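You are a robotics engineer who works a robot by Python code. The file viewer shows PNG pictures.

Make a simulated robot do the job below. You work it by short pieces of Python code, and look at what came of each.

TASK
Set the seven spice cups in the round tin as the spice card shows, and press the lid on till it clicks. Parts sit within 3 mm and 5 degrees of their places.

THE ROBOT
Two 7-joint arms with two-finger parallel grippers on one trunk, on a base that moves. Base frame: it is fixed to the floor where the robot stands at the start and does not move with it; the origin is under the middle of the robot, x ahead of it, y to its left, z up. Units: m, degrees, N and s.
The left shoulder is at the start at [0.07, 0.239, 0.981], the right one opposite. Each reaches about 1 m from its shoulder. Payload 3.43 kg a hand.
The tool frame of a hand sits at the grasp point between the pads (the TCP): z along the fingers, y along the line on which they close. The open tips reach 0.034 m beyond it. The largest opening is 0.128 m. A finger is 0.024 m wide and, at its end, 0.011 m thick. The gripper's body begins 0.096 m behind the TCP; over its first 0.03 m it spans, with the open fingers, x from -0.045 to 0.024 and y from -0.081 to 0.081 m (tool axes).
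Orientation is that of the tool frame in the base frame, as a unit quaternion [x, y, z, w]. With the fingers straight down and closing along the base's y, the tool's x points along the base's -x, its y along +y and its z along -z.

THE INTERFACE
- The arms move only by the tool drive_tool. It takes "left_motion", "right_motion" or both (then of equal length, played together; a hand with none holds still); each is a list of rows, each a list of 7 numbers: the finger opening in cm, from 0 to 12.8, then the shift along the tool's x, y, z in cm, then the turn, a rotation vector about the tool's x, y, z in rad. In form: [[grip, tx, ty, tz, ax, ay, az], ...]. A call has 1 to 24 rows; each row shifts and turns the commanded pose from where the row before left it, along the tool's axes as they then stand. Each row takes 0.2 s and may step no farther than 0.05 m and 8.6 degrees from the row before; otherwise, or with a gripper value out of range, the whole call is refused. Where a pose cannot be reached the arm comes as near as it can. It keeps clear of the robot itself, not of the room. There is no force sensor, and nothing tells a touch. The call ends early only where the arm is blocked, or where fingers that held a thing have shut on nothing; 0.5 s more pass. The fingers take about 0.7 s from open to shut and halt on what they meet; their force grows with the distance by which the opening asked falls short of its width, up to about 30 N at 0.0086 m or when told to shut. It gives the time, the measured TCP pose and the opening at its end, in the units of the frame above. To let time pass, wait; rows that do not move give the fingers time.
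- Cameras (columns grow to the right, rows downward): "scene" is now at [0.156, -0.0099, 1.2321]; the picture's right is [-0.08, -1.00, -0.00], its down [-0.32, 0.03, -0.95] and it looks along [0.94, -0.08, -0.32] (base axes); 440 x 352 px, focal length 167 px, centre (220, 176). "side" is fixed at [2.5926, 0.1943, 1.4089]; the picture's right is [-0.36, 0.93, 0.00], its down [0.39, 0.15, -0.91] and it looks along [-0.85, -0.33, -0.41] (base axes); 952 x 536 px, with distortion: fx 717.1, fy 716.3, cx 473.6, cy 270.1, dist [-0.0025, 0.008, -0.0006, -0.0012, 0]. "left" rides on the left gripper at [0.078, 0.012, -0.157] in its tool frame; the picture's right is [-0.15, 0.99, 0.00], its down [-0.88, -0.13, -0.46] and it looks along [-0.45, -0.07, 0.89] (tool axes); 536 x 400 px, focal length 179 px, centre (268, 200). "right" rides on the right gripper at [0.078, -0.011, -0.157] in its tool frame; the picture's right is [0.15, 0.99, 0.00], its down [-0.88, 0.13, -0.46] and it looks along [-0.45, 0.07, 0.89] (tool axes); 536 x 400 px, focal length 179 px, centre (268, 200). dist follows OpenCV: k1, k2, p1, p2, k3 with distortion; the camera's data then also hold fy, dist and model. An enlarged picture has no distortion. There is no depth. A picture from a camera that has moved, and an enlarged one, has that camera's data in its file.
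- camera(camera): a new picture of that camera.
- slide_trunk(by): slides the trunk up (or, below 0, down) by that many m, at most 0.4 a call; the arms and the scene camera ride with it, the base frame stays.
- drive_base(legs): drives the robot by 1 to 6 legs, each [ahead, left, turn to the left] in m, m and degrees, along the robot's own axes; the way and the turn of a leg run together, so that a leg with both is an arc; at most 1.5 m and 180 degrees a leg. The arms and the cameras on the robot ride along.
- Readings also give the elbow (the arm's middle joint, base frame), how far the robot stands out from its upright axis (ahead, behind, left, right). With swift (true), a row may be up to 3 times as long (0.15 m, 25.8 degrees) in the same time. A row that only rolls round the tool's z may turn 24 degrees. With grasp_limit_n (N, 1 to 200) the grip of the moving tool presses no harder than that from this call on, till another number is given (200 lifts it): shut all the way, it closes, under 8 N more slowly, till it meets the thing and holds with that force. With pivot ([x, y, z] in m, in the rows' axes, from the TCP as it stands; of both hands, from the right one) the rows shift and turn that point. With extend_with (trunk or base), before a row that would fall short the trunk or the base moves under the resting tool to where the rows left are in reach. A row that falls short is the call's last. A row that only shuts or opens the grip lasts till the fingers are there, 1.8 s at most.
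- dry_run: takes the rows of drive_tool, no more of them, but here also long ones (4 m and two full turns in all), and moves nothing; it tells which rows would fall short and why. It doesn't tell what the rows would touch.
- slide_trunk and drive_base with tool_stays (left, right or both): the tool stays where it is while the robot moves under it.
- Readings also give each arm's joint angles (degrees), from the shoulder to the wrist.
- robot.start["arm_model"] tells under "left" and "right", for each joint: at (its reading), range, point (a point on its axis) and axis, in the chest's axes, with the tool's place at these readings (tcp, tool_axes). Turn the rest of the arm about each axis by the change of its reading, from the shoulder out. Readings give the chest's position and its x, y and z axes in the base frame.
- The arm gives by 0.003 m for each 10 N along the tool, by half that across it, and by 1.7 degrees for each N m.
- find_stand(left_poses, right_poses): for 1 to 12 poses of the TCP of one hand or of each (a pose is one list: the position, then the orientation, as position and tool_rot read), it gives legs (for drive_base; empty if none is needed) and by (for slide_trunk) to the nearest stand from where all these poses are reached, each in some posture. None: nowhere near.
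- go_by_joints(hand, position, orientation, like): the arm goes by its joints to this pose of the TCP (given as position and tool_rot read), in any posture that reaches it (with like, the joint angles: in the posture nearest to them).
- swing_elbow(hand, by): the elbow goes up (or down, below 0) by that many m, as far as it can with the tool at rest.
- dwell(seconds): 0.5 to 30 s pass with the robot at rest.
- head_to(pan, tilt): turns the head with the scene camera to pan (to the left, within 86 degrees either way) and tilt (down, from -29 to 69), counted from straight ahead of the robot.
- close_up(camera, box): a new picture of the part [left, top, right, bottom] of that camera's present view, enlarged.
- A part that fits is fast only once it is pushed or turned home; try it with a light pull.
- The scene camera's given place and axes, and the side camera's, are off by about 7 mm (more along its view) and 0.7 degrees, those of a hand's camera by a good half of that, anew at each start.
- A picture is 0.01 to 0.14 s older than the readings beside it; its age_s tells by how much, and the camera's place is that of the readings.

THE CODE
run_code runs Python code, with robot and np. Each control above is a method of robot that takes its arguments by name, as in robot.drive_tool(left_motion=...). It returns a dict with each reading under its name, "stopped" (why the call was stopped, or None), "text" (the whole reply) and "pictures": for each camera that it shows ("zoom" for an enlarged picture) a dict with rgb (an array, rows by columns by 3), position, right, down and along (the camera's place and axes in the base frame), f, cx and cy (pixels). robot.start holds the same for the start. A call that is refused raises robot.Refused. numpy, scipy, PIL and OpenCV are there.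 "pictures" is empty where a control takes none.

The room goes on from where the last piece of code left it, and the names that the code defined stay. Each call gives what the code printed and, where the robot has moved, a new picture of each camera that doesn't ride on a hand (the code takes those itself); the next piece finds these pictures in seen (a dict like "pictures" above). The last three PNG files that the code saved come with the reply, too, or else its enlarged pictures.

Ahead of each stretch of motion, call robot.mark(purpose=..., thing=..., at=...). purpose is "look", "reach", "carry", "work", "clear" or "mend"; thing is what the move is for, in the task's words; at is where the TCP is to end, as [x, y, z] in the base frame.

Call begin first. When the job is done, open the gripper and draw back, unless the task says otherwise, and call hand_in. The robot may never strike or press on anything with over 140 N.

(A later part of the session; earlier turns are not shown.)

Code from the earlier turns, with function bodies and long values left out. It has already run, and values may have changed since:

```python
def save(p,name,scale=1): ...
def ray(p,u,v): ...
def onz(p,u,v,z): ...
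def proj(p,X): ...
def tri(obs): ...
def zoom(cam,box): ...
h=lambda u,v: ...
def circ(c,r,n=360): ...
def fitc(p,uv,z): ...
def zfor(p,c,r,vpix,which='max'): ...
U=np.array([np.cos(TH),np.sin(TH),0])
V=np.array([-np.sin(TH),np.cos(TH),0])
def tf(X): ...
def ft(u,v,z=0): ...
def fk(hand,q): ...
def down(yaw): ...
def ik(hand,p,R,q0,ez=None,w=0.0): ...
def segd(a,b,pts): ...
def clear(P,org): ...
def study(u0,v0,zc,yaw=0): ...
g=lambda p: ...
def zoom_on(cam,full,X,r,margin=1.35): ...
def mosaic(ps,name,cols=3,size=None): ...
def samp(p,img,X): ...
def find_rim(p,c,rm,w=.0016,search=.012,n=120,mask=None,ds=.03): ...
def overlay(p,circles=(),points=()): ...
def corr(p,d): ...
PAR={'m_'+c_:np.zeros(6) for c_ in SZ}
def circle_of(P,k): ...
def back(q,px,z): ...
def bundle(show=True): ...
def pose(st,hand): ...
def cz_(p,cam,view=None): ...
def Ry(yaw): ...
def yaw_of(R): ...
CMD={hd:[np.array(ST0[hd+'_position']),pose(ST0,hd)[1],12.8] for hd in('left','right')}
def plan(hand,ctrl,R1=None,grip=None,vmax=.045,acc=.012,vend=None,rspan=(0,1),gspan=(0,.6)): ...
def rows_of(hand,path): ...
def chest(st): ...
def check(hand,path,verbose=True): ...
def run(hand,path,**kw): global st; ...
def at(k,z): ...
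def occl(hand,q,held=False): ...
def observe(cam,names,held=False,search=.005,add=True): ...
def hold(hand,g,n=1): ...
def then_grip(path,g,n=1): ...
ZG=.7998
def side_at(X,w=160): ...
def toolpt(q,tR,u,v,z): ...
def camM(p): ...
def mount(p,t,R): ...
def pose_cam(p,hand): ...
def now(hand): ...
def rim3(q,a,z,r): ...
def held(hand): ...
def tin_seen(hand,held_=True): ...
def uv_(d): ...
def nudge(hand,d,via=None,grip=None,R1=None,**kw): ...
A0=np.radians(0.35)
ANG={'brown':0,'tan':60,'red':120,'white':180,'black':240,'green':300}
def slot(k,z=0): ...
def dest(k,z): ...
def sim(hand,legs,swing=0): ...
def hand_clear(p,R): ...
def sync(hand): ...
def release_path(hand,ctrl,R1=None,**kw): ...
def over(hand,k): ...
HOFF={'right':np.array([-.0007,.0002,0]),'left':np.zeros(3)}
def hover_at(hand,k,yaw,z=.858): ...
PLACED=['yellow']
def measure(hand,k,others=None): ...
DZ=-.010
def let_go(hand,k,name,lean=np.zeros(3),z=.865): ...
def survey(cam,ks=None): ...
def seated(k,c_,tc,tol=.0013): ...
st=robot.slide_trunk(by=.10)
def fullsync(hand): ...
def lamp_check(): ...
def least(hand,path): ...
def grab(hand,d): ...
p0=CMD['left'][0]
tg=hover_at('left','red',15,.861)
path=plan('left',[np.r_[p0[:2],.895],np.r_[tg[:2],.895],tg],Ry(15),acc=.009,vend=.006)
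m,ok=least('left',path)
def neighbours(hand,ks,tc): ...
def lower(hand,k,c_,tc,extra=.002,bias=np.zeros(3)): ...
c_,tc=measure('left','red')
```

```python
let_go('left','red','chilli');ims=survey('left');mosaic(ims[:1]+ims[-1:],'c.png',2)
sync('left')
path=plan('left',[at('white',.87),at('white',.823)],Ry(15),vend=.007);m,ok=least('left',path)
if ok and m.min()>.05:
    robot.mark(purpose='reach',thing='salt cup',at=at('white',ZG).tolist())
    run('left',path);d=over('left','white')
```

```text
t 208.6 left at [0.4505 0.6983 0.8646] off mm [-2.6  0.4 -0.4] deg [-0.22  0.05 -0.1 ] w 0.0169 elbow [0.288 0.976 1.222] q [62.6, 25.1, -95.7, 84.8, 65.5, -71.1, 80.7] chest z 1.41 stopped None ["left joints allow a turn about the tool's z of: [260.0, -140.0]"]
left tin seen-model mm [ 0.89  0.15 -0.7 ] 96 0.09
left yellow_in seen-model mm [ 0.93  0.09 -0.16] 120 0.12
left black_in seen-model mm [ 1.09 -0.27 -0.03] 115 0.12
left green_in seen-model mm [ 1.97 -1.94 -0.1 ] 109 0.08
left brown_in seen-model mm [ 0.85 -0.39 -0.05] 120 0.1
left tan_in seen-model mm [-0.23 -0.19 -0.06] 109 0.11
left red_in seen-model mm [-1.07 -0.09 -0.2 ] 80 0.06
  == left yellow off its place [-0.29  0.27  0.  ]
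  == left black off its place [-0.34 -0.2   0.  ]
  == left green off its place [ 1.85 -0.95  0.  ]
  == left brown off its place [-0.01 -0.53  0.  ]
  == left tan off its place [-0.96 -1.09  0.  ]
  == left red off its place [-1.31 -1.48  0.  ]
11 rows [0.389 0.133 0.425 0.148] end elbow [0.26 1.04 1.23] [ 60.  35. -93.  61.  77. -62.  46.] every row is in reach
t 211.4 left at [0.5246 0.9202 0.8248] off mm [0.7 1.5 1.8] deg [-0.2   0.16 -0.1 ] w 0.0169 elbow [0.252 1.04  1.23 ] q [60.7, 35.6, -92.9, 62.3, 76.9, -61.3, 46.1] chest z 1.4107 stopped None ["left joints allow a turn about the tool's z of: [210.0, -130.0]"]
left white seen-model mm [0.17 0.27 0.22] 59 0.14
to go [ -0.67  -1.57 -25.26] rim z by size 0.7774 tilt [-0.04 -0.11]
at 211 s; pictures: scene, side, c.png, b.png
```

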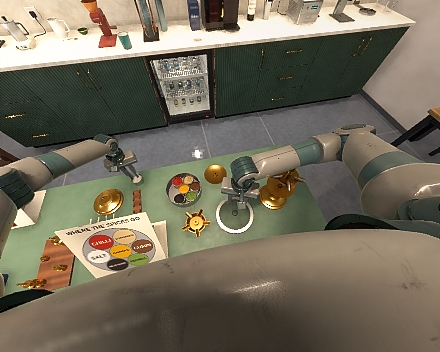

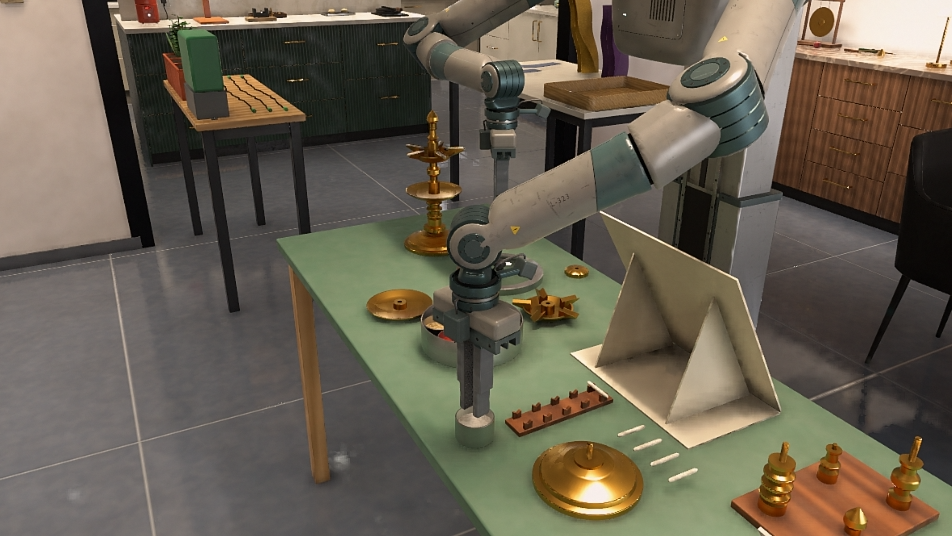

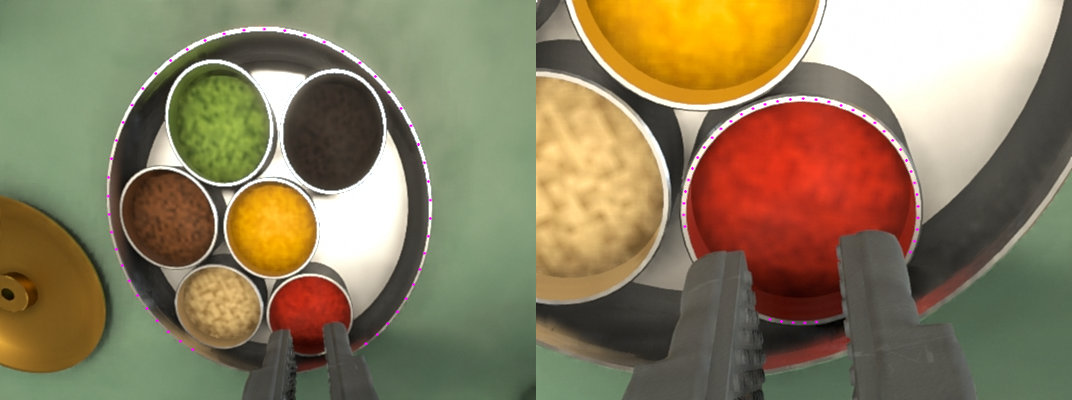

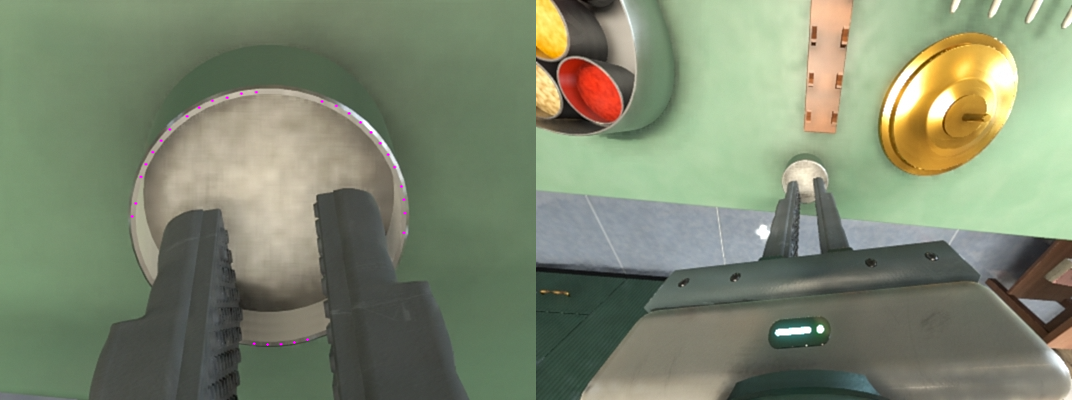

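```python
assert grab('left',d+[0,0,-.0005])
sync('left');p0=CMD['left'][0];tg=hover_at('left','white',15,.861)
path=plan('left',[np.r_[p0[:2],.89],np.r_[tg[:2],.9],tg],Ry(15),acc=.01,vend=.006)
m,ok=least('left',path)
if ok and m.min()>.05 and .025<st['left_gripper_width']<.029:
    robot.mark(purpose='carry',thing='salt cup',at=dest('white',.805).tolist())
    run('left',path);c_,tc=measure('left','white');neighbours('left',['yellow','red','black','green'],tc)
```

```text
t 217.3 left at [0.5235 0.9205 0.8002] off mm [0.2 1.9 0.7] deg [ 0.11 -0.03  0.01] w 0.0272 elbow [0.258 1.032 1.216] q [58.6, 33.3, -92.4, 57.5, 76.9, -59.6, 43.9] chest z 1.4107 stopped None ["left joints allow a turn about the tool's z of: [210.0, -130.0]"]
asked [ -0.67  -1.57 -25.76] error [ 0.91  0.43 -0.21]
held rim in tool mm [ 0.21  0.32 22.32] 57 tcp [0.5255 0.9193 0.7993] tilt [-0.03  0.  ]
13 rows [0.392 0.08  0.429 0.129] end elbow [0.27 1.02 1.22] [ 61.  31. -97.  94.  62. -72.  85.] every row is in reach
t 220.3 left at [0.4012 0.7289 0.858 ] off mm [-0.8 -1.4 -3. ] deg [-0.    0.    0.01] w 0.0272 elbow [0.264 1.015 1.218] q [60.1, 31.2, -96.2, 94.9, 61.3, -71.7, 85.4] chest z 1.4107 stopped None ["left joints allow a turn about the tool's z of: [270.0, -150.0]"]
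held rim in tool mm [-0.7  -0.5  24.07] 61 tcp [0.4029 0.7279 0.8589] tilt [-0.1  -0.11]
left tin seen-model mm [-0.64 -1.28 -0.11] 85 0.11
cup - slot [ 1.97 -1.41 45.4 ]
left yellow_in seen-model mm [-0.57 -1.31 -0.06] 97 0.08
left red_in seen-model mm [-2.62 -1.35 -0.09] 33 0.09
left black_in seen-model mm [-0.31 -1.12  0.09] 120 0.12
left green_in seen-model mm [ 0.15 -3.16  0.08] 119 0.11
yellow_in [-0.34  0.34  0.  ]
red_in [-1.48 -1.34  0.  ]
black_in [-0.67  0.34  0.  ]
green_in [ 1.45 -0.96  0.  ]
at 220 s; pictures: scene, side, a.png, b.png, c.png
```

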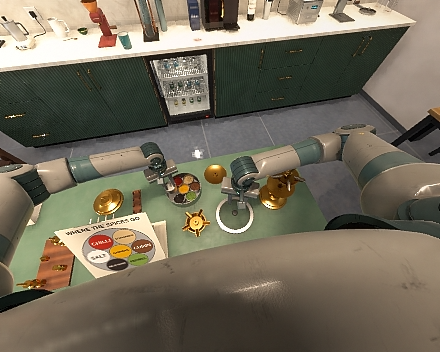

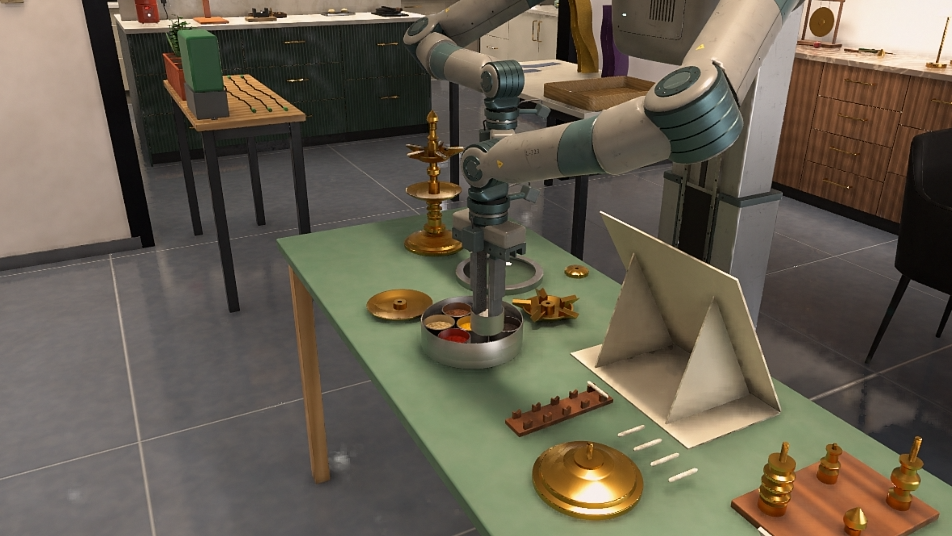

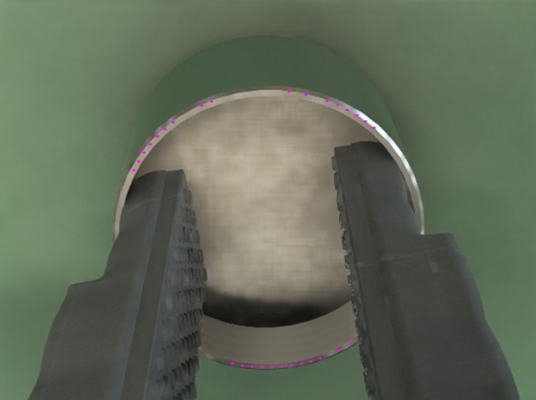

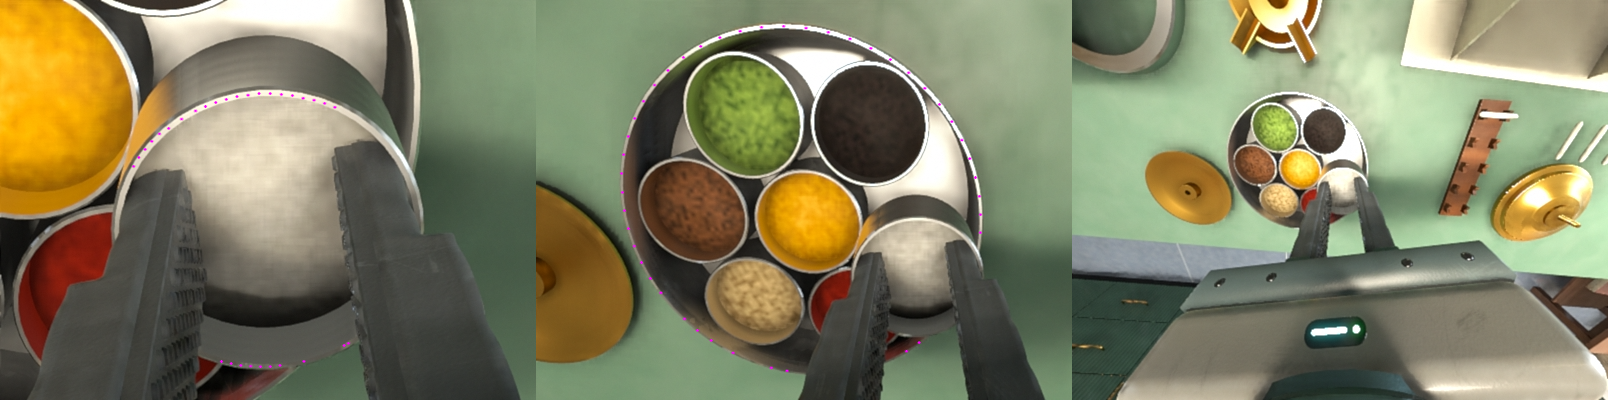

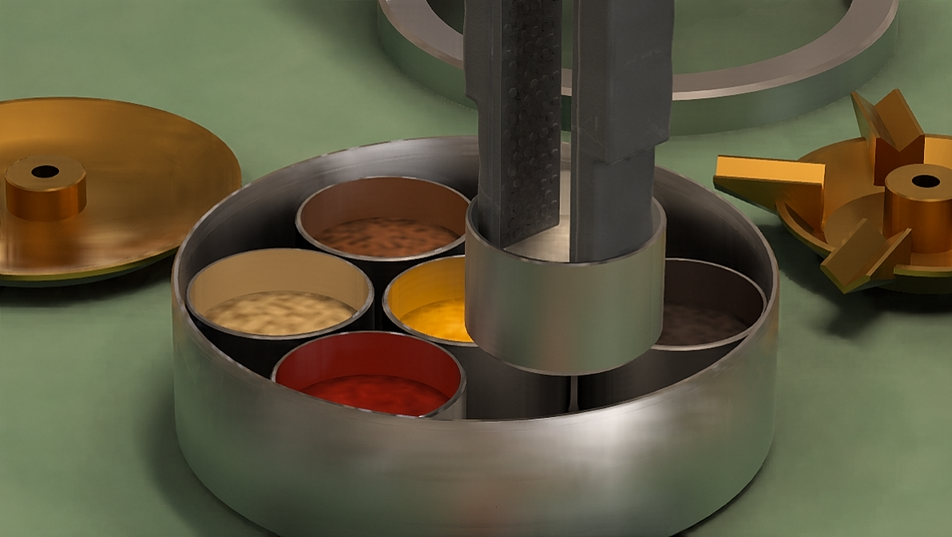

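```python
def white_now():
    t,R=now('left');c=t+R@np.array([-.0002,-.0001,.0235]);print('white - slot',uv_(c-tc-slot('white')));return c
c_=white_now()
d=tc+slot('white',.0295)-c_-.0003*U
nudge('left',d,via=[d*[1,1,.1]],acc=.005,vend=.004)
c_,tc=measure('left','white');c_=white_now();neighbours('left',['yellow','black'],tc)
```

```text
white - slot [ 1.39 -1.15 45.97]
t 221.5 left at [0.3979 0.7313 0.843 ] off mm [-0.9  3.9  0.5] deg [-0.    0.    0.01] w 0.0272 elbow [0.265 1.015 1.213] q [59.3, 30.7, -97.4, 93.4, 60.6, -69.8, 85.2] chest z 1.4112 stopped None ["left joints allow a turn about the tool's z of: [270.0, -150.0]"]
asked [ -1.69   1.15 -16.47] error [-1.58  1.6   0.5 ]
held rim in tool mm [-0.59 -0.33 23.84] 71 tcp [0.3996 0.7306 0.843 ] tilt [ 0.06 -0.06]
left tin seen-model mm [ 0.68  0.18 -0.11] 83 0.11
cup - slot [-1.44 -0.42 29.64]
white - slot [-1.87 -0.31 29.99]
left yellow_in seen-model mm [ 0.76  0.07 -0.07] 109 0.08
left black_in seen-model mm [0.92 0.26 0.09] 114 0.12
yellow_in [-0.28  0.29  0.  ]
black_in [-0.69  0.23  0.  ]
at 221 s; pictures: scene, side, b.png, c.png
```

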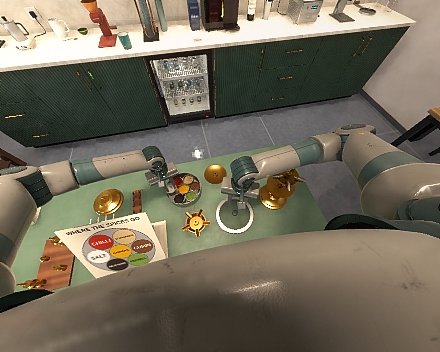

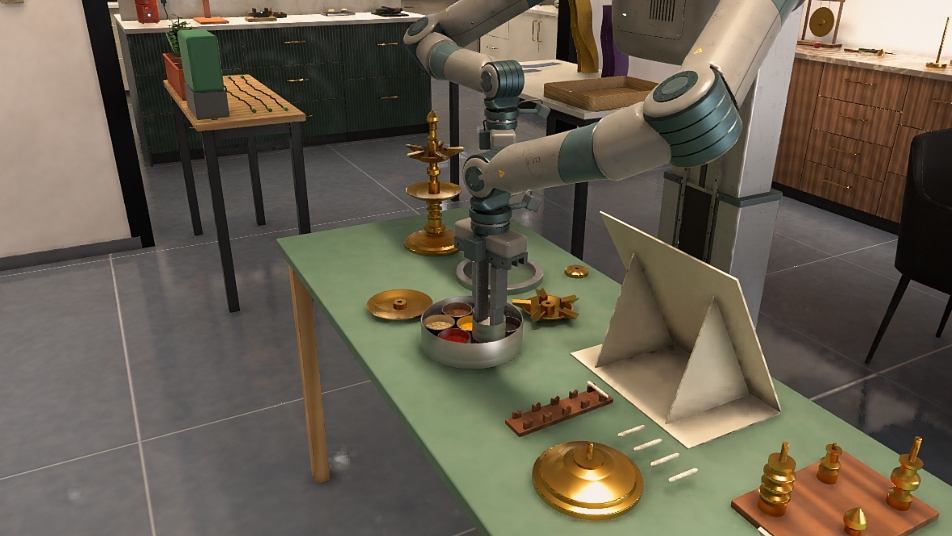

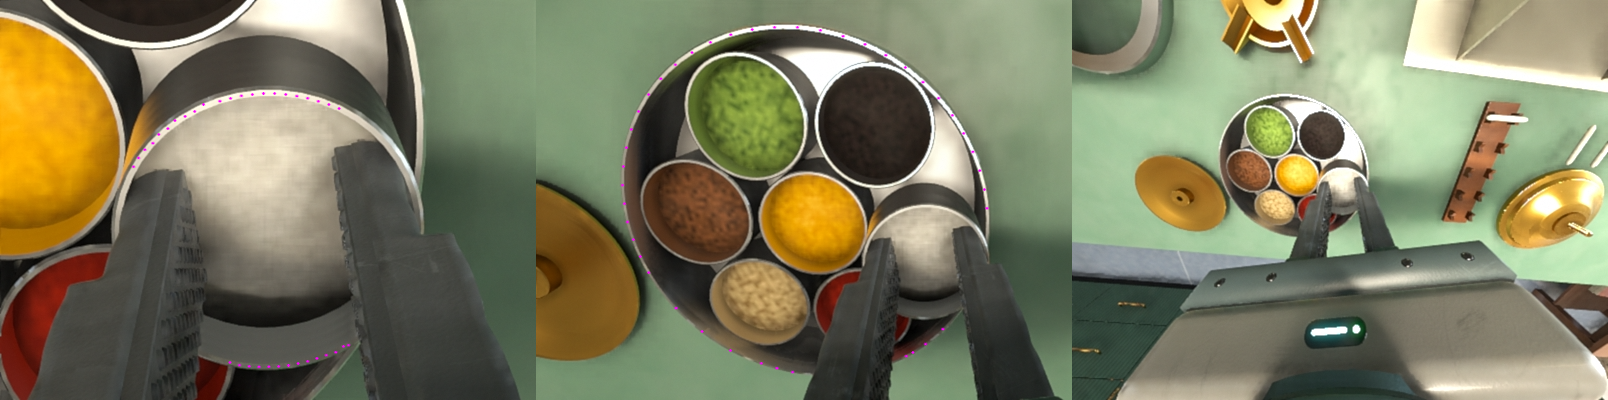

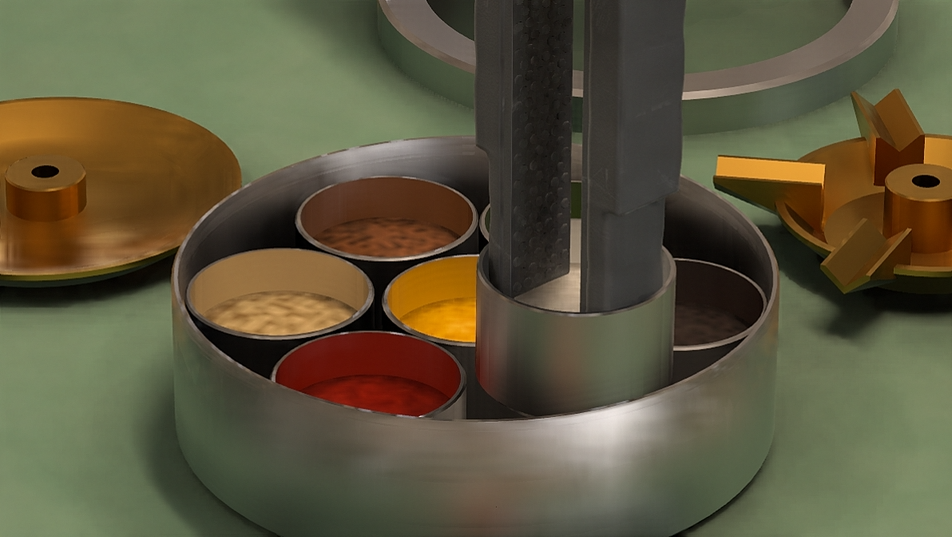

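```python
d=.0010*U+.0003*V+np.array([0,0,(tc[2]+DZ-.0015)-c_[2]])
nudge('left',d,via=[d*[1,1,.15]],acc=.005,vend=.004,vmax=.012)
c_,tc=measure('left','white');c2=white_now();c_=(c_+c2)/2
if seated('white',c_,tc,.0016):
    let_go('left','white','salt',z=.9);ims=survey('left');mosaic(ims,'a.png',4)
```

```text
t 222.9 left at [0.4009 0.7303 0.8033] off mm [-0.2 -0.7  1.8] deg [-0.    0.    0.01] w 0.0272 elbow [0.258 0.999 1.19 ] q [56.2, 28.9, -97.5, 87.6, 59.0, -66.5, 82.8] chest z 1.4116 stopped None ["left joints allow a turn about the tool's z of: [270.0, -150.0]"]
asked [  1.     0.3  -41.49] error [0.31 0.94 2.38]
held rim in tool mm [-0.66 -0.37 24.5 ] 79 tcp [0.4009 0.7319 0.8039] tilt [-0.01 -0.14]
left tin seen-model mm [ 0.68 -0.14  0.03] 78 0.1
cup - slot [ -0.18   0.95 -10.28]
white - slot [-0.7   1.09 -9.28]
t 225.0 left at [0.3996 0.7299 0.8966] off mm [-2.  -0.2 -3.4] deg [ 0.09 -0.14  0.01] w 0.0158 elbow [0.267 1.027 1.238] q [62.9, 32.8, -95.3, 99.8, 63.1, -75.0, 87.3] chest z 1.4121 stopped None ["left joints allow a turn about the tool's z of: [270.0, -130.0]"]
left tin seen-model mm [ 0.75  0.63 -0.49] 88 0.1
left yellow_in seen-model mm [ 0.83  0.51 -0.14] 110 0.07
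left black_in seen-model mm [ 0.9   0.41 -0.04] 120 0.12
left green_in seen-model mm [ 1.72 -1.49 -0.04] 119 0.1
left brown_in seen-model mm [0.67 0.03 0.05] 118 0.11
left tan_in seen-model mm [-0.22  0.34  0.05] 97 0.11
left red_in seen-model mm [-1.49  0.23 -0.5 ] 42 0.08
left white_in seen-model mm [ 1.01  1.15 -0.15] 82 0.09
  == left yellow off its place [-0.21  0.26  0.  ]
  == left black off its place [-0.5  -0.08  0.  ]
  == left green off its place [ 1.79 -1.05  0.  ]
  == left brown off its place [-0.  -0.6  0. ]
  == left tan off its place [-0.87 -0.96  0.  ]
  == left red off its place [-1.41 -1.79  0.  ]
  == left white off its place [-0.15  0.56  0.  ]
at 225 s; pictures: scene, side, b.png, c.png
```

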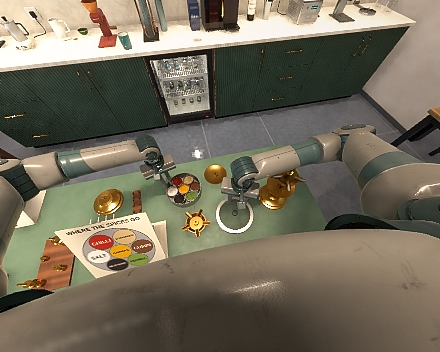

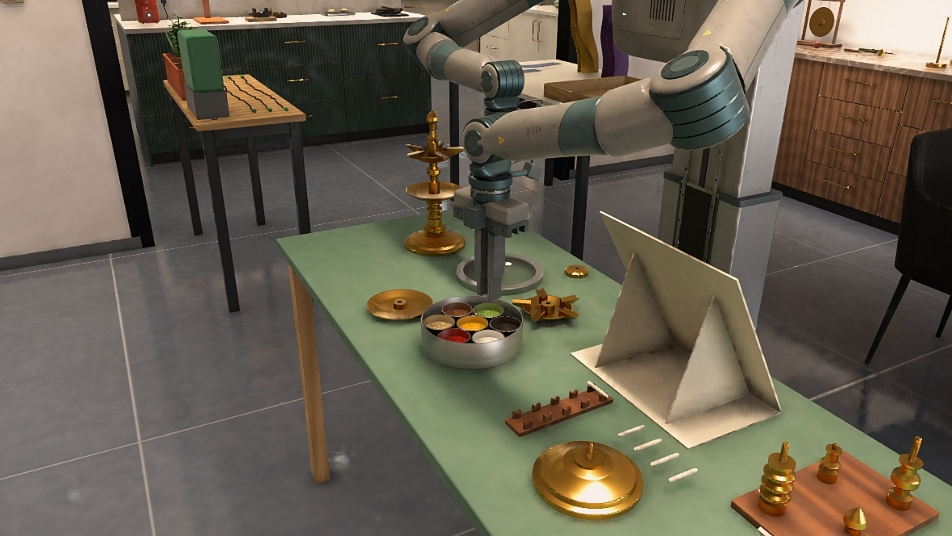

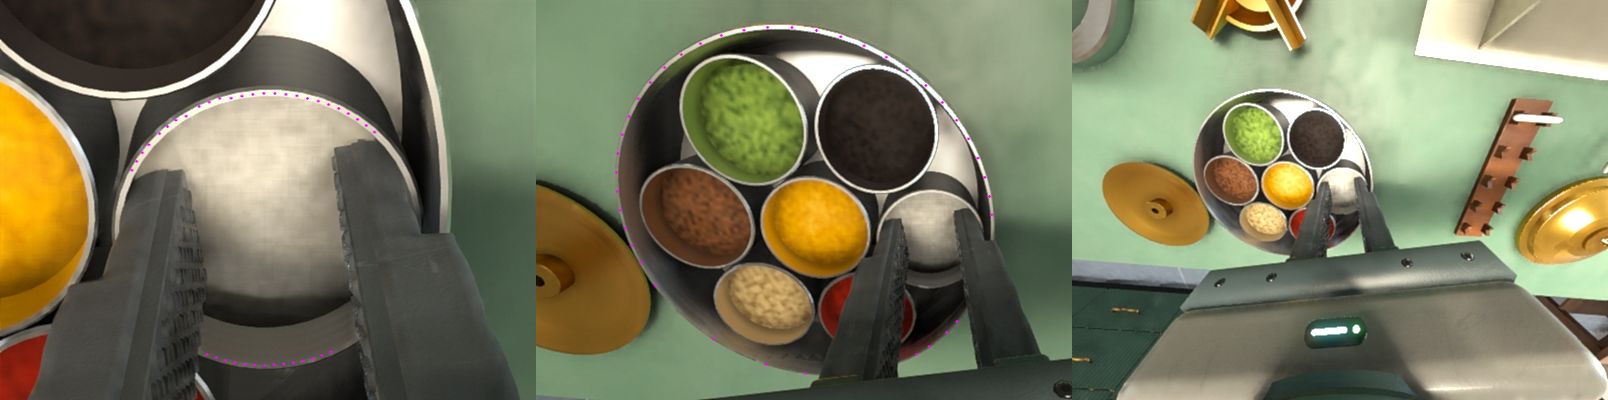

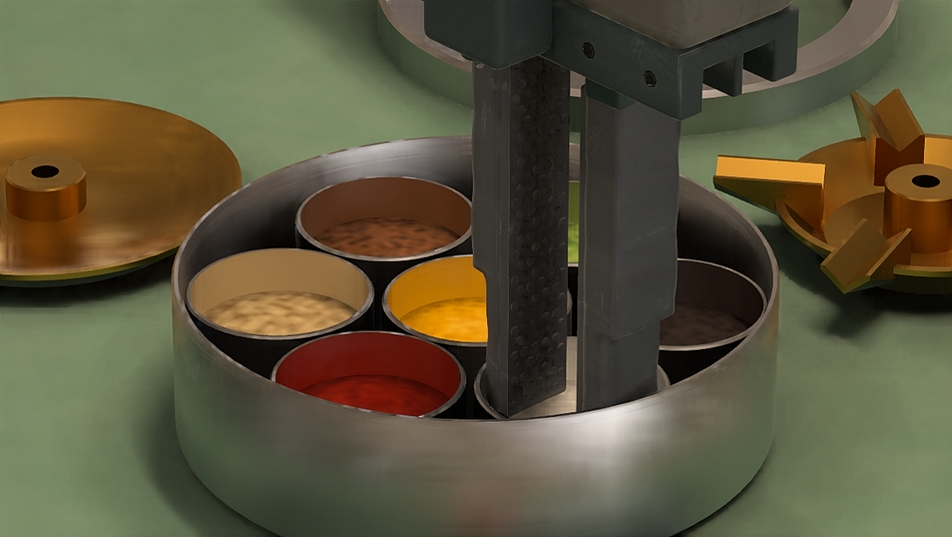

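```python
for k in PLACED: PAR.setdefault(k+'_in',dest(k,0)[:2]*1e3) if k in ANG else None
observe('left',['tin']+[k+'_in' for k in PLACED if k!='red'])
sync('left');e=ft(.43,.98,1.15)
path=plan('left',[ft(.42,.8,1.05),e],Ry(15),grip=12.8,gspan=(.1,.9));m,ok=least('left',path)
assert ok and m.min()>.06
robot.mark(purpose='clear',thing='salt cup',at=e.tolist())
run('left',path)
ALL=['tin']+[k+'_in' for k in PLACED]
res,imsL,fp=observe('left',ALL);res,imsS,fp=observe('scene',ALL);res,imsD,fp=observe('side',[k for k in ALL if k not in('red_in','white_in')])
bundle(['cup','tinzr','floor','tin'])
for k in PLACED:
    dd=np.r_[(PAR[k+'_in']-PAR['tin'])*1e-3,0];print(k,'off',uv_(dd-(slot(k) if k in ANG else 0)),'radius',round(np.linalg.norm(dd)*1e3,2),'angle',round(np.degrees(np.arctan2(dd@U,-dd@V)-A0)%360,1))
mosaic([imsL[0],imsS[0]],'a.png',2);save(side_at(at('tin',.78)),'c.png')
```

```text
left tin seen-model mm [ 0.75  0.64 -0.49] 87 0.1
left yellow_in seen-model mm [ 0.83  0.51 -0.14] 111 0.08
left black_in seen-model mm [ 0.92  0.42 -0.04] 120 0.13
left green_in seen-model mm [ 1.72 -1.48 -0.04] 120 0.1
left brown_in seen-model mm [0.65 0.06 0.07] 116 0.1
left tan_in seen-model mm [-0.22  0.35  0.05] 100 0.11
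left white_in seen-model mm [ 1.01  1.15 -0.15] 82 0.09
12 rows [0.395 0.085 0.444 0.157] end elbow [0.16 1.19 1.39] [ 83.  62. -85. 106.  87. -90.  59.] every row is in reach
t 228.3 left at [0.4285 0.9812 1.1507] off mm [-0.3  1.9  0.7] deg [ 0.03  0.11 -0.1 ] w 0.1277 elbow [0.16  1.189 1.39 ] q [84.5, 63.1, -86.1, 106.7, 87.2, -89.6, 59.0] chest z 1.4087 stopped None ["left joints allow a turn about the tool's z of: [230.0, -110.0]"]
left tin seen-model mm [-0.82  2.38 -0.12] 102 0.13
left yellow_in seen-model mm [-0.83  2.34  0.05] 105 0.09
left black_in seen-model mm [-0.7   2.36  0.01] 113 0.09
left green_in seen-model mm [-0.11  0.43  0.13] 117 0.09
left brown_in seen-model mm [-1.14  1.64  0.12] 110 0.1
left tan_in seen-model mm [-1.69  2.16  0.37] 90 0.15
left red_in seen-model mm [-2.38  2.15 -0.  ] 119 0.09
left white_in seen-model mm [-0.46  2.98  0.08] 97 0.11
scene tin seen-model mm [-0.32 -0.31 -0.2 ] 76 0.16
scene yellow_in seen-model mm [-0.05 -0.28  0.04] 93 0.16
scene black_in seen-model mm [-0.18 -0.43  0.  ] 107 0.13
scene green_in seen-model mm [ 0.58 -2.33  0.04] 108 0.12
scene brown_in seen-model mm [-0.31 -1.28  0.15] 98 0.13
scene tan_in seen-model mm [-1.53 -1.05  0.37] 68 0.15
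scene red_in seen-model mm [-1.53 -0.58  0.04] 97 0.14
scene white_in seen-model mm [0.14 0.46 0.69] 83 0.18
side tin seen-model mm [-0.06  0.   -0.12] 106 0.11
side yellow_in seen-model mm [0.93 0.32 0.31] 92 0.13
side black_in seen-model mm [ 0.26 -0.04  0.24] 85 0.12
side green_in seen-model mm [ 1.66 -1.7   0.57] 91 0.16
side brown_in seen-model mm [ 0.41 -0.5   0.55] 95 0.18
side tan_in seen-model mm [-0.   -0.53  0.53] 84 0.14
cost 288.3
tin [1517.27 -225.72] +- [0.4 0.4]
cup [775.72  27.93] +- [1.1 0. ]
tinzr [789.59  91.09] +- [1.1 0.1]
floor [3.57] +- [0.1]
yellow off [-0.25  0.23  0.  ] radius 0.34 angle 227.8
black off [-0.74 -0.1   0.  ] radius 60.4 angle 240.4
green off [ 1.65 -1.1   0.  ] radius 58.96 angle 301.7
brown off [ 0.08 -0.87  0.  ] radius 60.67 angle 0.1
tan off [-0.53 -1.01  0.  ] radius 59.85 angle 58.9
red off [-0.85 -1.13  0.  ] radius 58.5 angle 119.5
white off [-0.15  0.77  0.  ] radius 60.57 angle 180.1
at 228 s; pictures: scene, side, a.png, c.png
```

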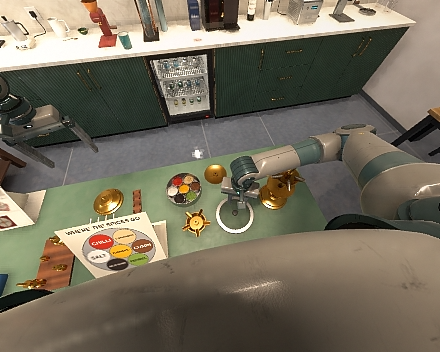

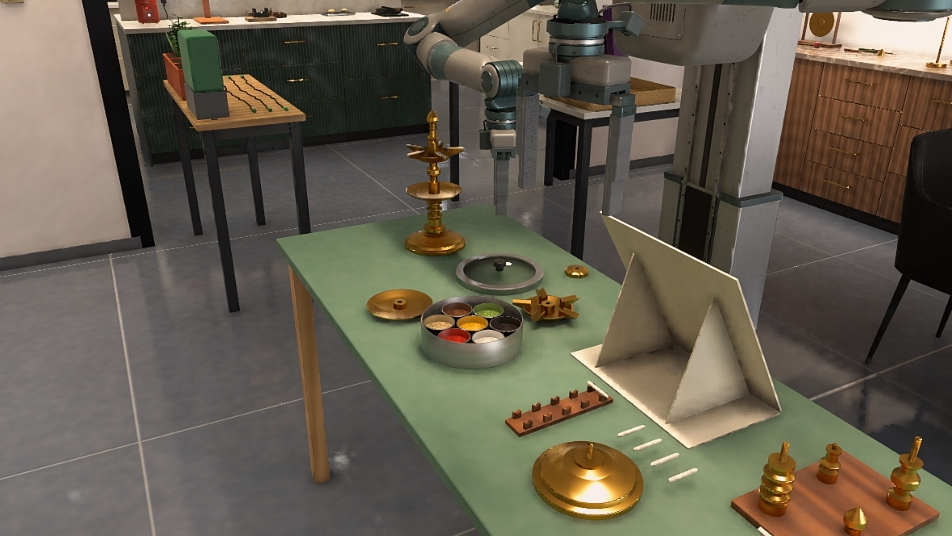

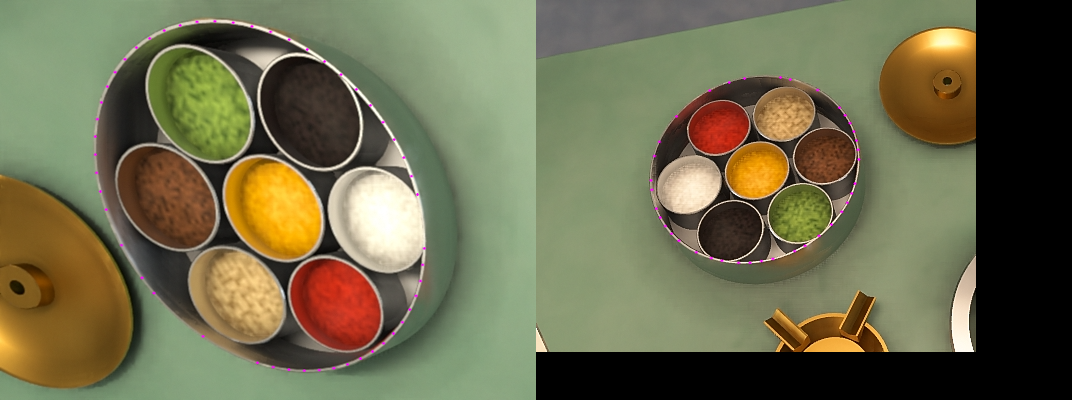

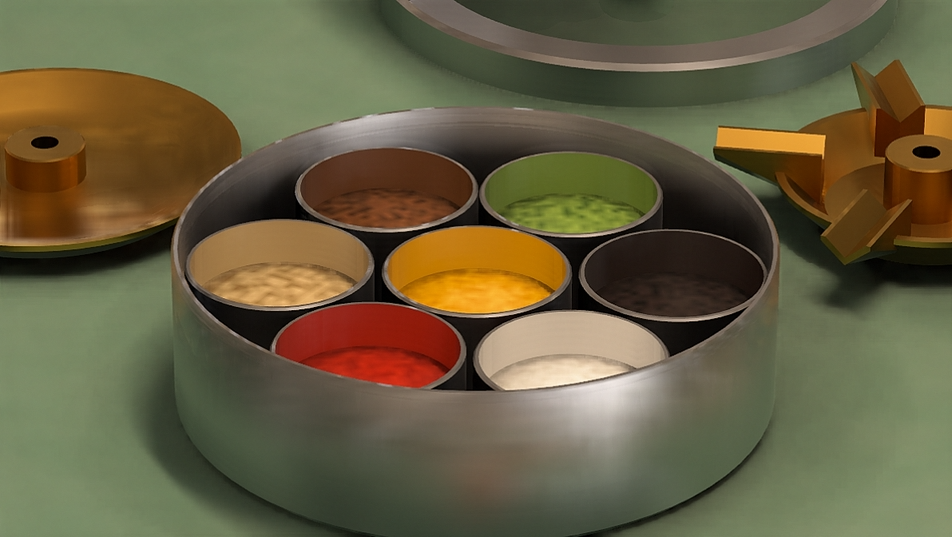

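```python
HAND='right';fullsync('right')
sl=side_at(at('lid',.76));save(sl,'c.png',1.5)
fp=robot.camera(camera='right')['pictures']['right'];rl=zoom_on('right',cz_(fp,'right'),at('lid',.755),.097,1.05);save(rl,'a.png',2)
for sw in(0,.06,.1):
    print(sw);sim('right',[('down',[at('lid',.79)],-25),('lid on',[at('lid',.88),at('tin',.88),at('tin',.82)],-25)],sw)
```

```text
0
down 7 [0.084 0.274 0.022 0.303] elb [0.18 0.12 1.15] [  45.   36. -101.  112. -140.   73.  -67.] maxstep 5.0 q4max 131.0 0.0
lid on 12 [0.085 0.105 0.023 0.162] elb [0.28 0.37 1.16] [  55.    1.  -93.   68. -123.   75.  -83.] maxstep 10.0 q4max 118.0 0.0
0.06
down 7 [0.084 0.274 0.023 0.303] elb [0.23 0.14 1.19] [  56.   32. -117.  112. -138.   65.  -57.] maxstep 5.0 q4max 131.0 0.0
lid on 12 [0.085 0.105 0.027 0.162] elb [0.3  0.38 1.2 ] [  62.   -0. -105.   68. -113.   67.  -78.] maxstep 10.0 q4max 118.0 0.0
0.1
down 7 [0.084 0.274 0.038 0.303] elb [0.26 0.16 1.22] [  63.   29. -126.  112. -137.   60.  -51.] maxstep 5.0 q4max 131.0 0.0
lid on 12 [0.085 0.105 0.042 0.162] elb [0.31 0.39 1.22] [  66.   -2. -113.   68. -106.   62.  -76.] maxstep 10.0 q4max 118.0 0.0
at 228 s; pictures: c.png, a.png
```

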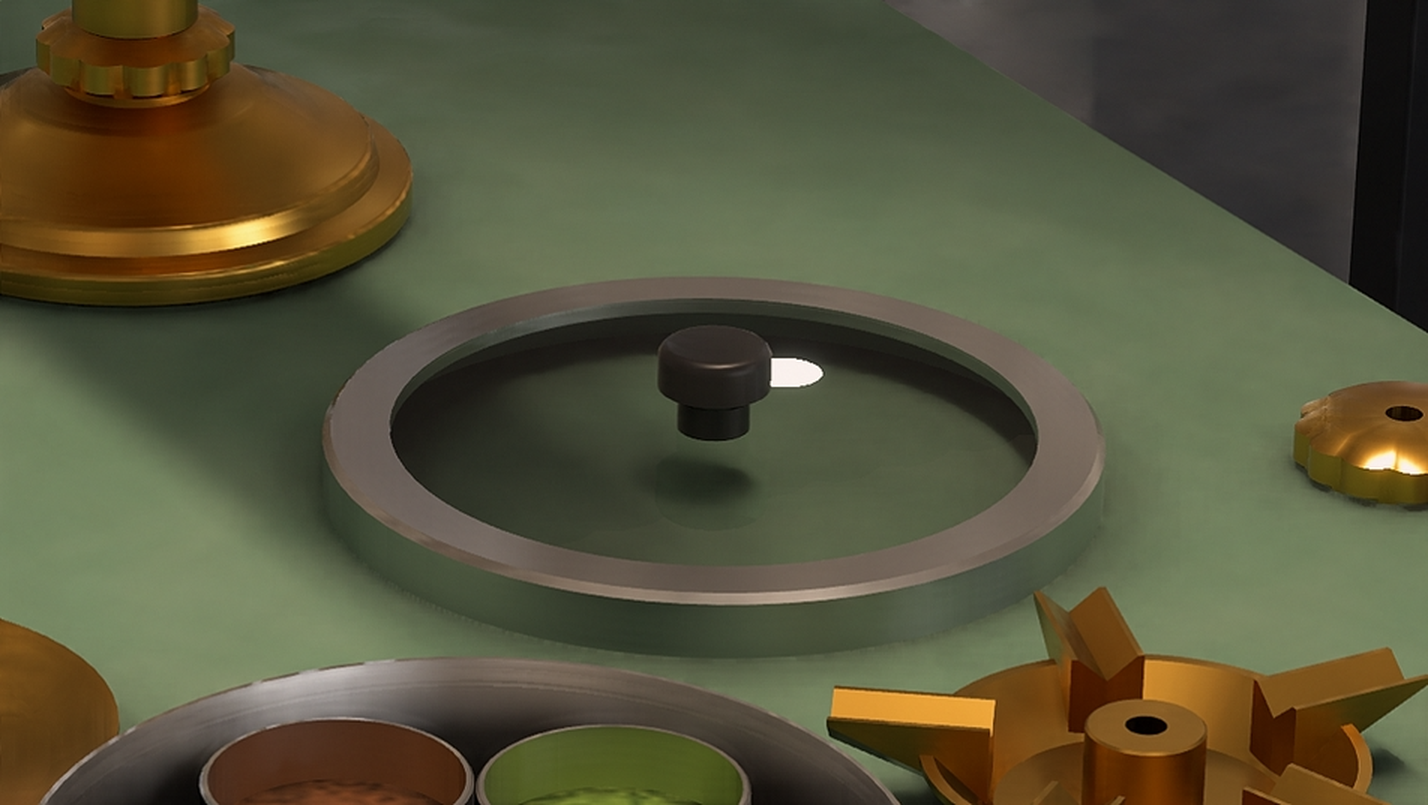

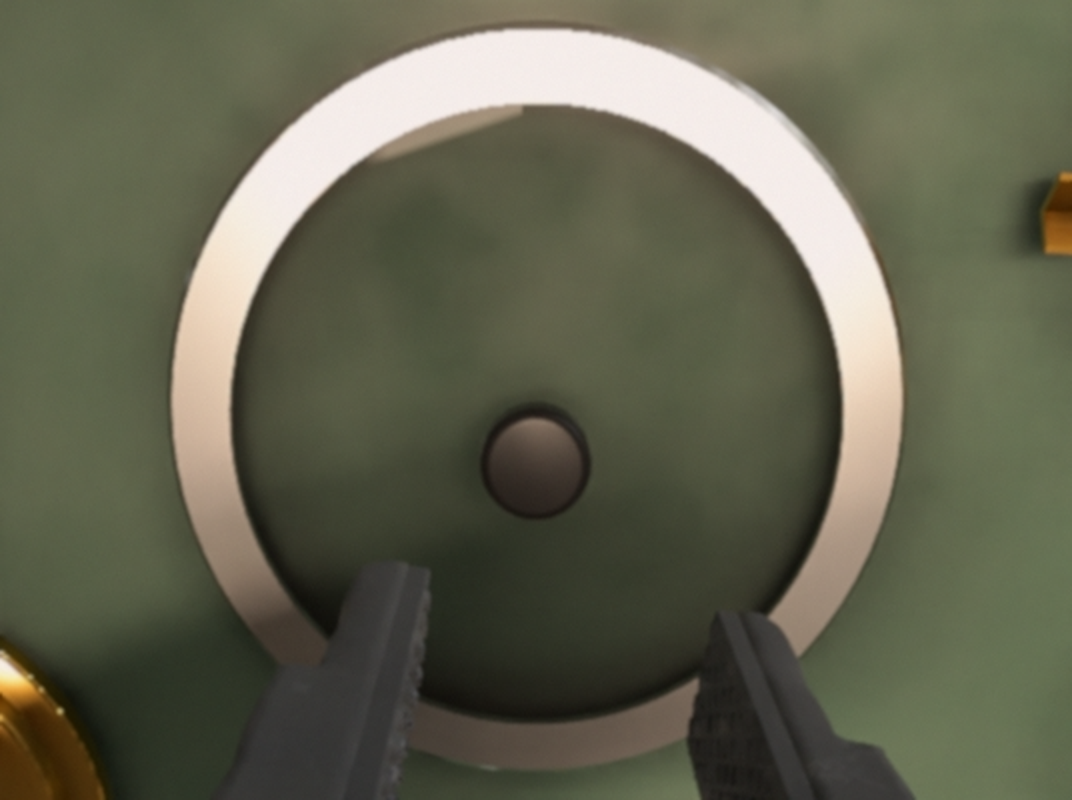

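```python
qs=cz_(sl,'side');qr=cz_(rl,'right')
for z in(.752,.754,.756):
    a1,px,e=find_rim(qs,at('lid',z),.0795,w=0,search=.008,ds=.012);a2,px2,e=find_rim(qr,at('lid',z),.0795,w=0,search=.005,ds=.012,mask=occl('right',qr));print(z,(a1*1e3).round(2),len(px),(a2*1e3).round(2),len(px2))
c0=at('lid',0);print(PAR['lid'])
print('skirt top',zfor(qs,c0,.096,604/1.5),'skirt bottom',zfor(qs,c0,.096,657/1.5),'window top',zfor(qs,c0,.0795,566/1.5),'ring underside',zfor(qs,c0,.0795,314/1.5,'min'),'cap bottom',zfor(qs,c0,.0139,409/1.5),'stem bottom',zfor(qs,c0,.0088,441/1.5))
robot.mark(purpose='reach',thing='lid',at=at('lid',.79).tolist())
st=robot.swing_elbow(hand='right',by=.12);print(tf(st['right_elbow']),st['right_joint angles'],tf(st['right_position']),st['stopped'])
fullsync('right');path=plan('right',[at('lid',.822)],Ry(-25),vend=.007);m,ok=least('right',path)
if ok and m.min()>.04:
    run('right',path);print(least('right',plan('right',[at('lid',.79)],Ry(-25))))
    save(side_at(ft(.25,.3,1.05),300),'c.png')
```

```text
0.752 [1219.77 -276.95   80.06] 104 [1223.02 -275.66   79.73] 98
0.754 [1223.97 -275.52   79.81] 102 [1222.78 -275.28   79.25] 98
0.756 [1228.18 -274.09   79.57] 104 [1222.55 -274.89   78.76] 98
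[1222.80801894 -276.07349975]
skirt top 0.7514078041379824 skirt bottom 0.737650568203475 window top 0.7533269745674291 ring underside 0.7493904701402273 cap bottom 0.7643731783837535 stem bottom 0.7534974933639185
[0.29371015 0.14355753 1.3079    ] [77.3, 31.1, -124.5, 130.9, -127.4, 68.7, -45.0] [0.21701167 0.44394652 0.9305    ] None
7 rows [0.083 0.274 0.06  0.306] end elbow [0.27 0.16 1.24] [  67.   29. -128.  117. -136.   61.  -48.] every row is in reach
t 232.4 right at [0.214  0.4353 0.8224] off mm [-2.1 -1.7  0.4] deg [-0.13 -0.19 -0.09] w 0.044 elbow [0.264 0.149 1.234] q [64.8, 30.8, -124.9, 117.9, -136.9, 63.6, -49.7] chest z 1.4102 stopped None ["right joints allow a turn about the tool's z of: [280.0, -140.0]"]
3 rows [0.083 0.279 0.037 0.303] end elbow [0.26 0.16 1.21] [  62.   29. -125.  112. -138.   60.  -51.] every row is in reach
(array([0.08330539, 0.27882028, 0.037     , 0.303     ]), True)
at 232 s; pictures: scene, side, c.png
```

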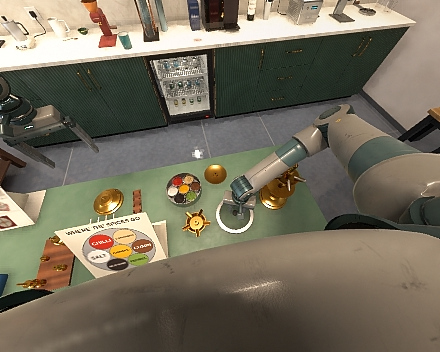

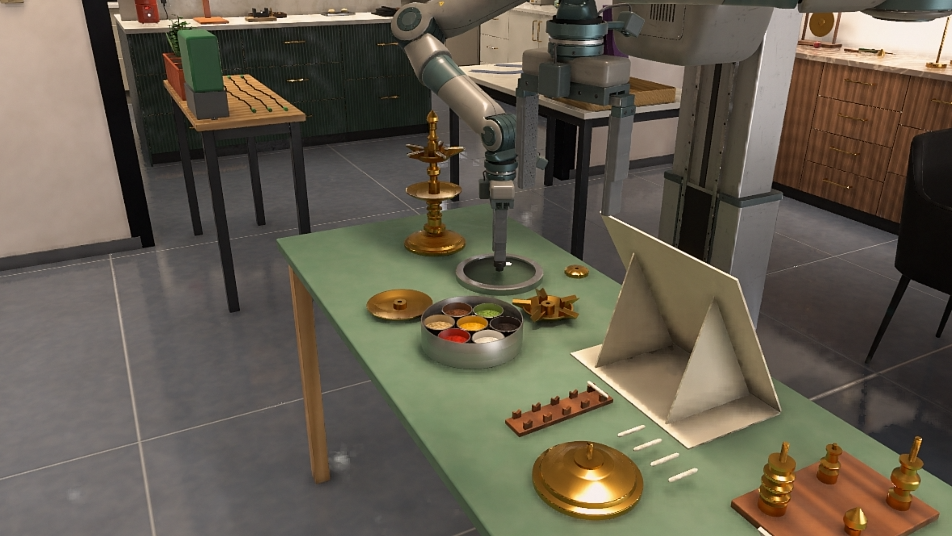

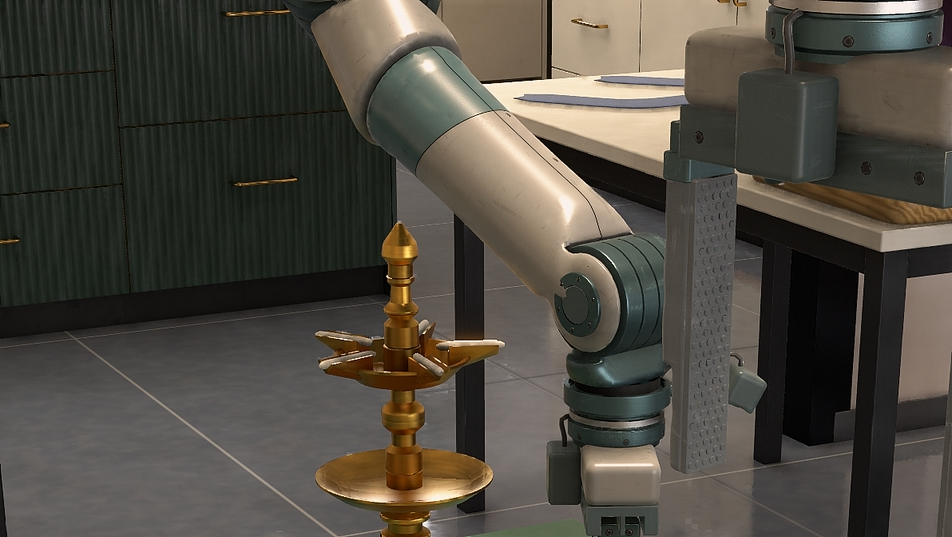

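```python
RW=.0796
def lid_seen(c0,cam='right',search=.005):
    fp=robot.camera(camera=cam)['pictures'][cam];p=zoom_on(cam,cz_(fp,cam),c0,.097,1.03);q=cz_(p,cam)
    a,px,e=find_rim(q,c0,RW,w=0,search=search,ds=.015,mask=occl(cam,q) if cam in CMD else None)
    c3=rim3(q,a,c0[2],RW);print(cam,'lid',tf(np.r_[a[:2],c0[2]]).round(4),'r',round(a[2]*1e3,2),'by size',tf(c3).round(4),len(px))
    return c3,np.r_[a[:2],c0[2]],overlay(p,points=[px])
c3,c2,im=lid_seen(at('lid',.7535));t,R=now('right');d=(c3+c2)/2-(t+R@[-.0003,0,.0345]);print(uv_(d),np.degrees(R[:2,2]).round(2))
assert np.hypot(*d[:2])<.005 and -.04<d[2]<-.028
nudge('right',d,via=[d*[1,1,.3]],grip=0,acc=.008,vend=.005)
c3,c2,im2=lid_seen(at('lid',.7535));t,R=now('right');LOFF=((c3+c2)/2-t)@R;print('lid in tool',(LOFF*1e3).round(2),((c3-t)@R*1e3).round(2),'tilt',np.degrees(R[:2,2]).round(2),np.degrees(pose(st,'right')[1][:2,2]).round(2))
mosaic([im,im2],'b.png',2);save(side_at(at('lid',.76)),'c.png');lamp_check()
RG=CMD['right'][1].copy()
```

```text
right lid [0.2146 0.4375 0.7535] r 79.93 by size [0.2143 0.4376 0.7544] 97
[  0.7    3.16 -35.3 ] [ 0.14 -0.13]
t 234.6 right at [0.2143 0.4384 0.7899] off mm [0.7 0.4 1.4] deg [ 0.1  -0.06  0.07] w 0.0267 elbow [0.256 0.157 1.213] q [61.7, 29.4, -125.0, 112.6, -138.2, 61.0, -51.0] chest z 1.4115 stopped None ["right joints allow a turn about the tool's z of: [280.0, -140.0]"]
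asked [  0.7    3.16 -35.3 ] error [-0.01  1.92  0.49]
right lid [0.2139 0.4399 0.7535] r 79.36 by size [0.2142 0.4398 0.7529] 95
lid in tool [ 0.17  0.17 35.73] [ 0.06  0.2  36.02] tilt [ 0.14 -0.04] [0.06 0.1 ]
lamp shift px 0 0 0.75
at 235 s; pictures: scene, side, b.png, c.png
```

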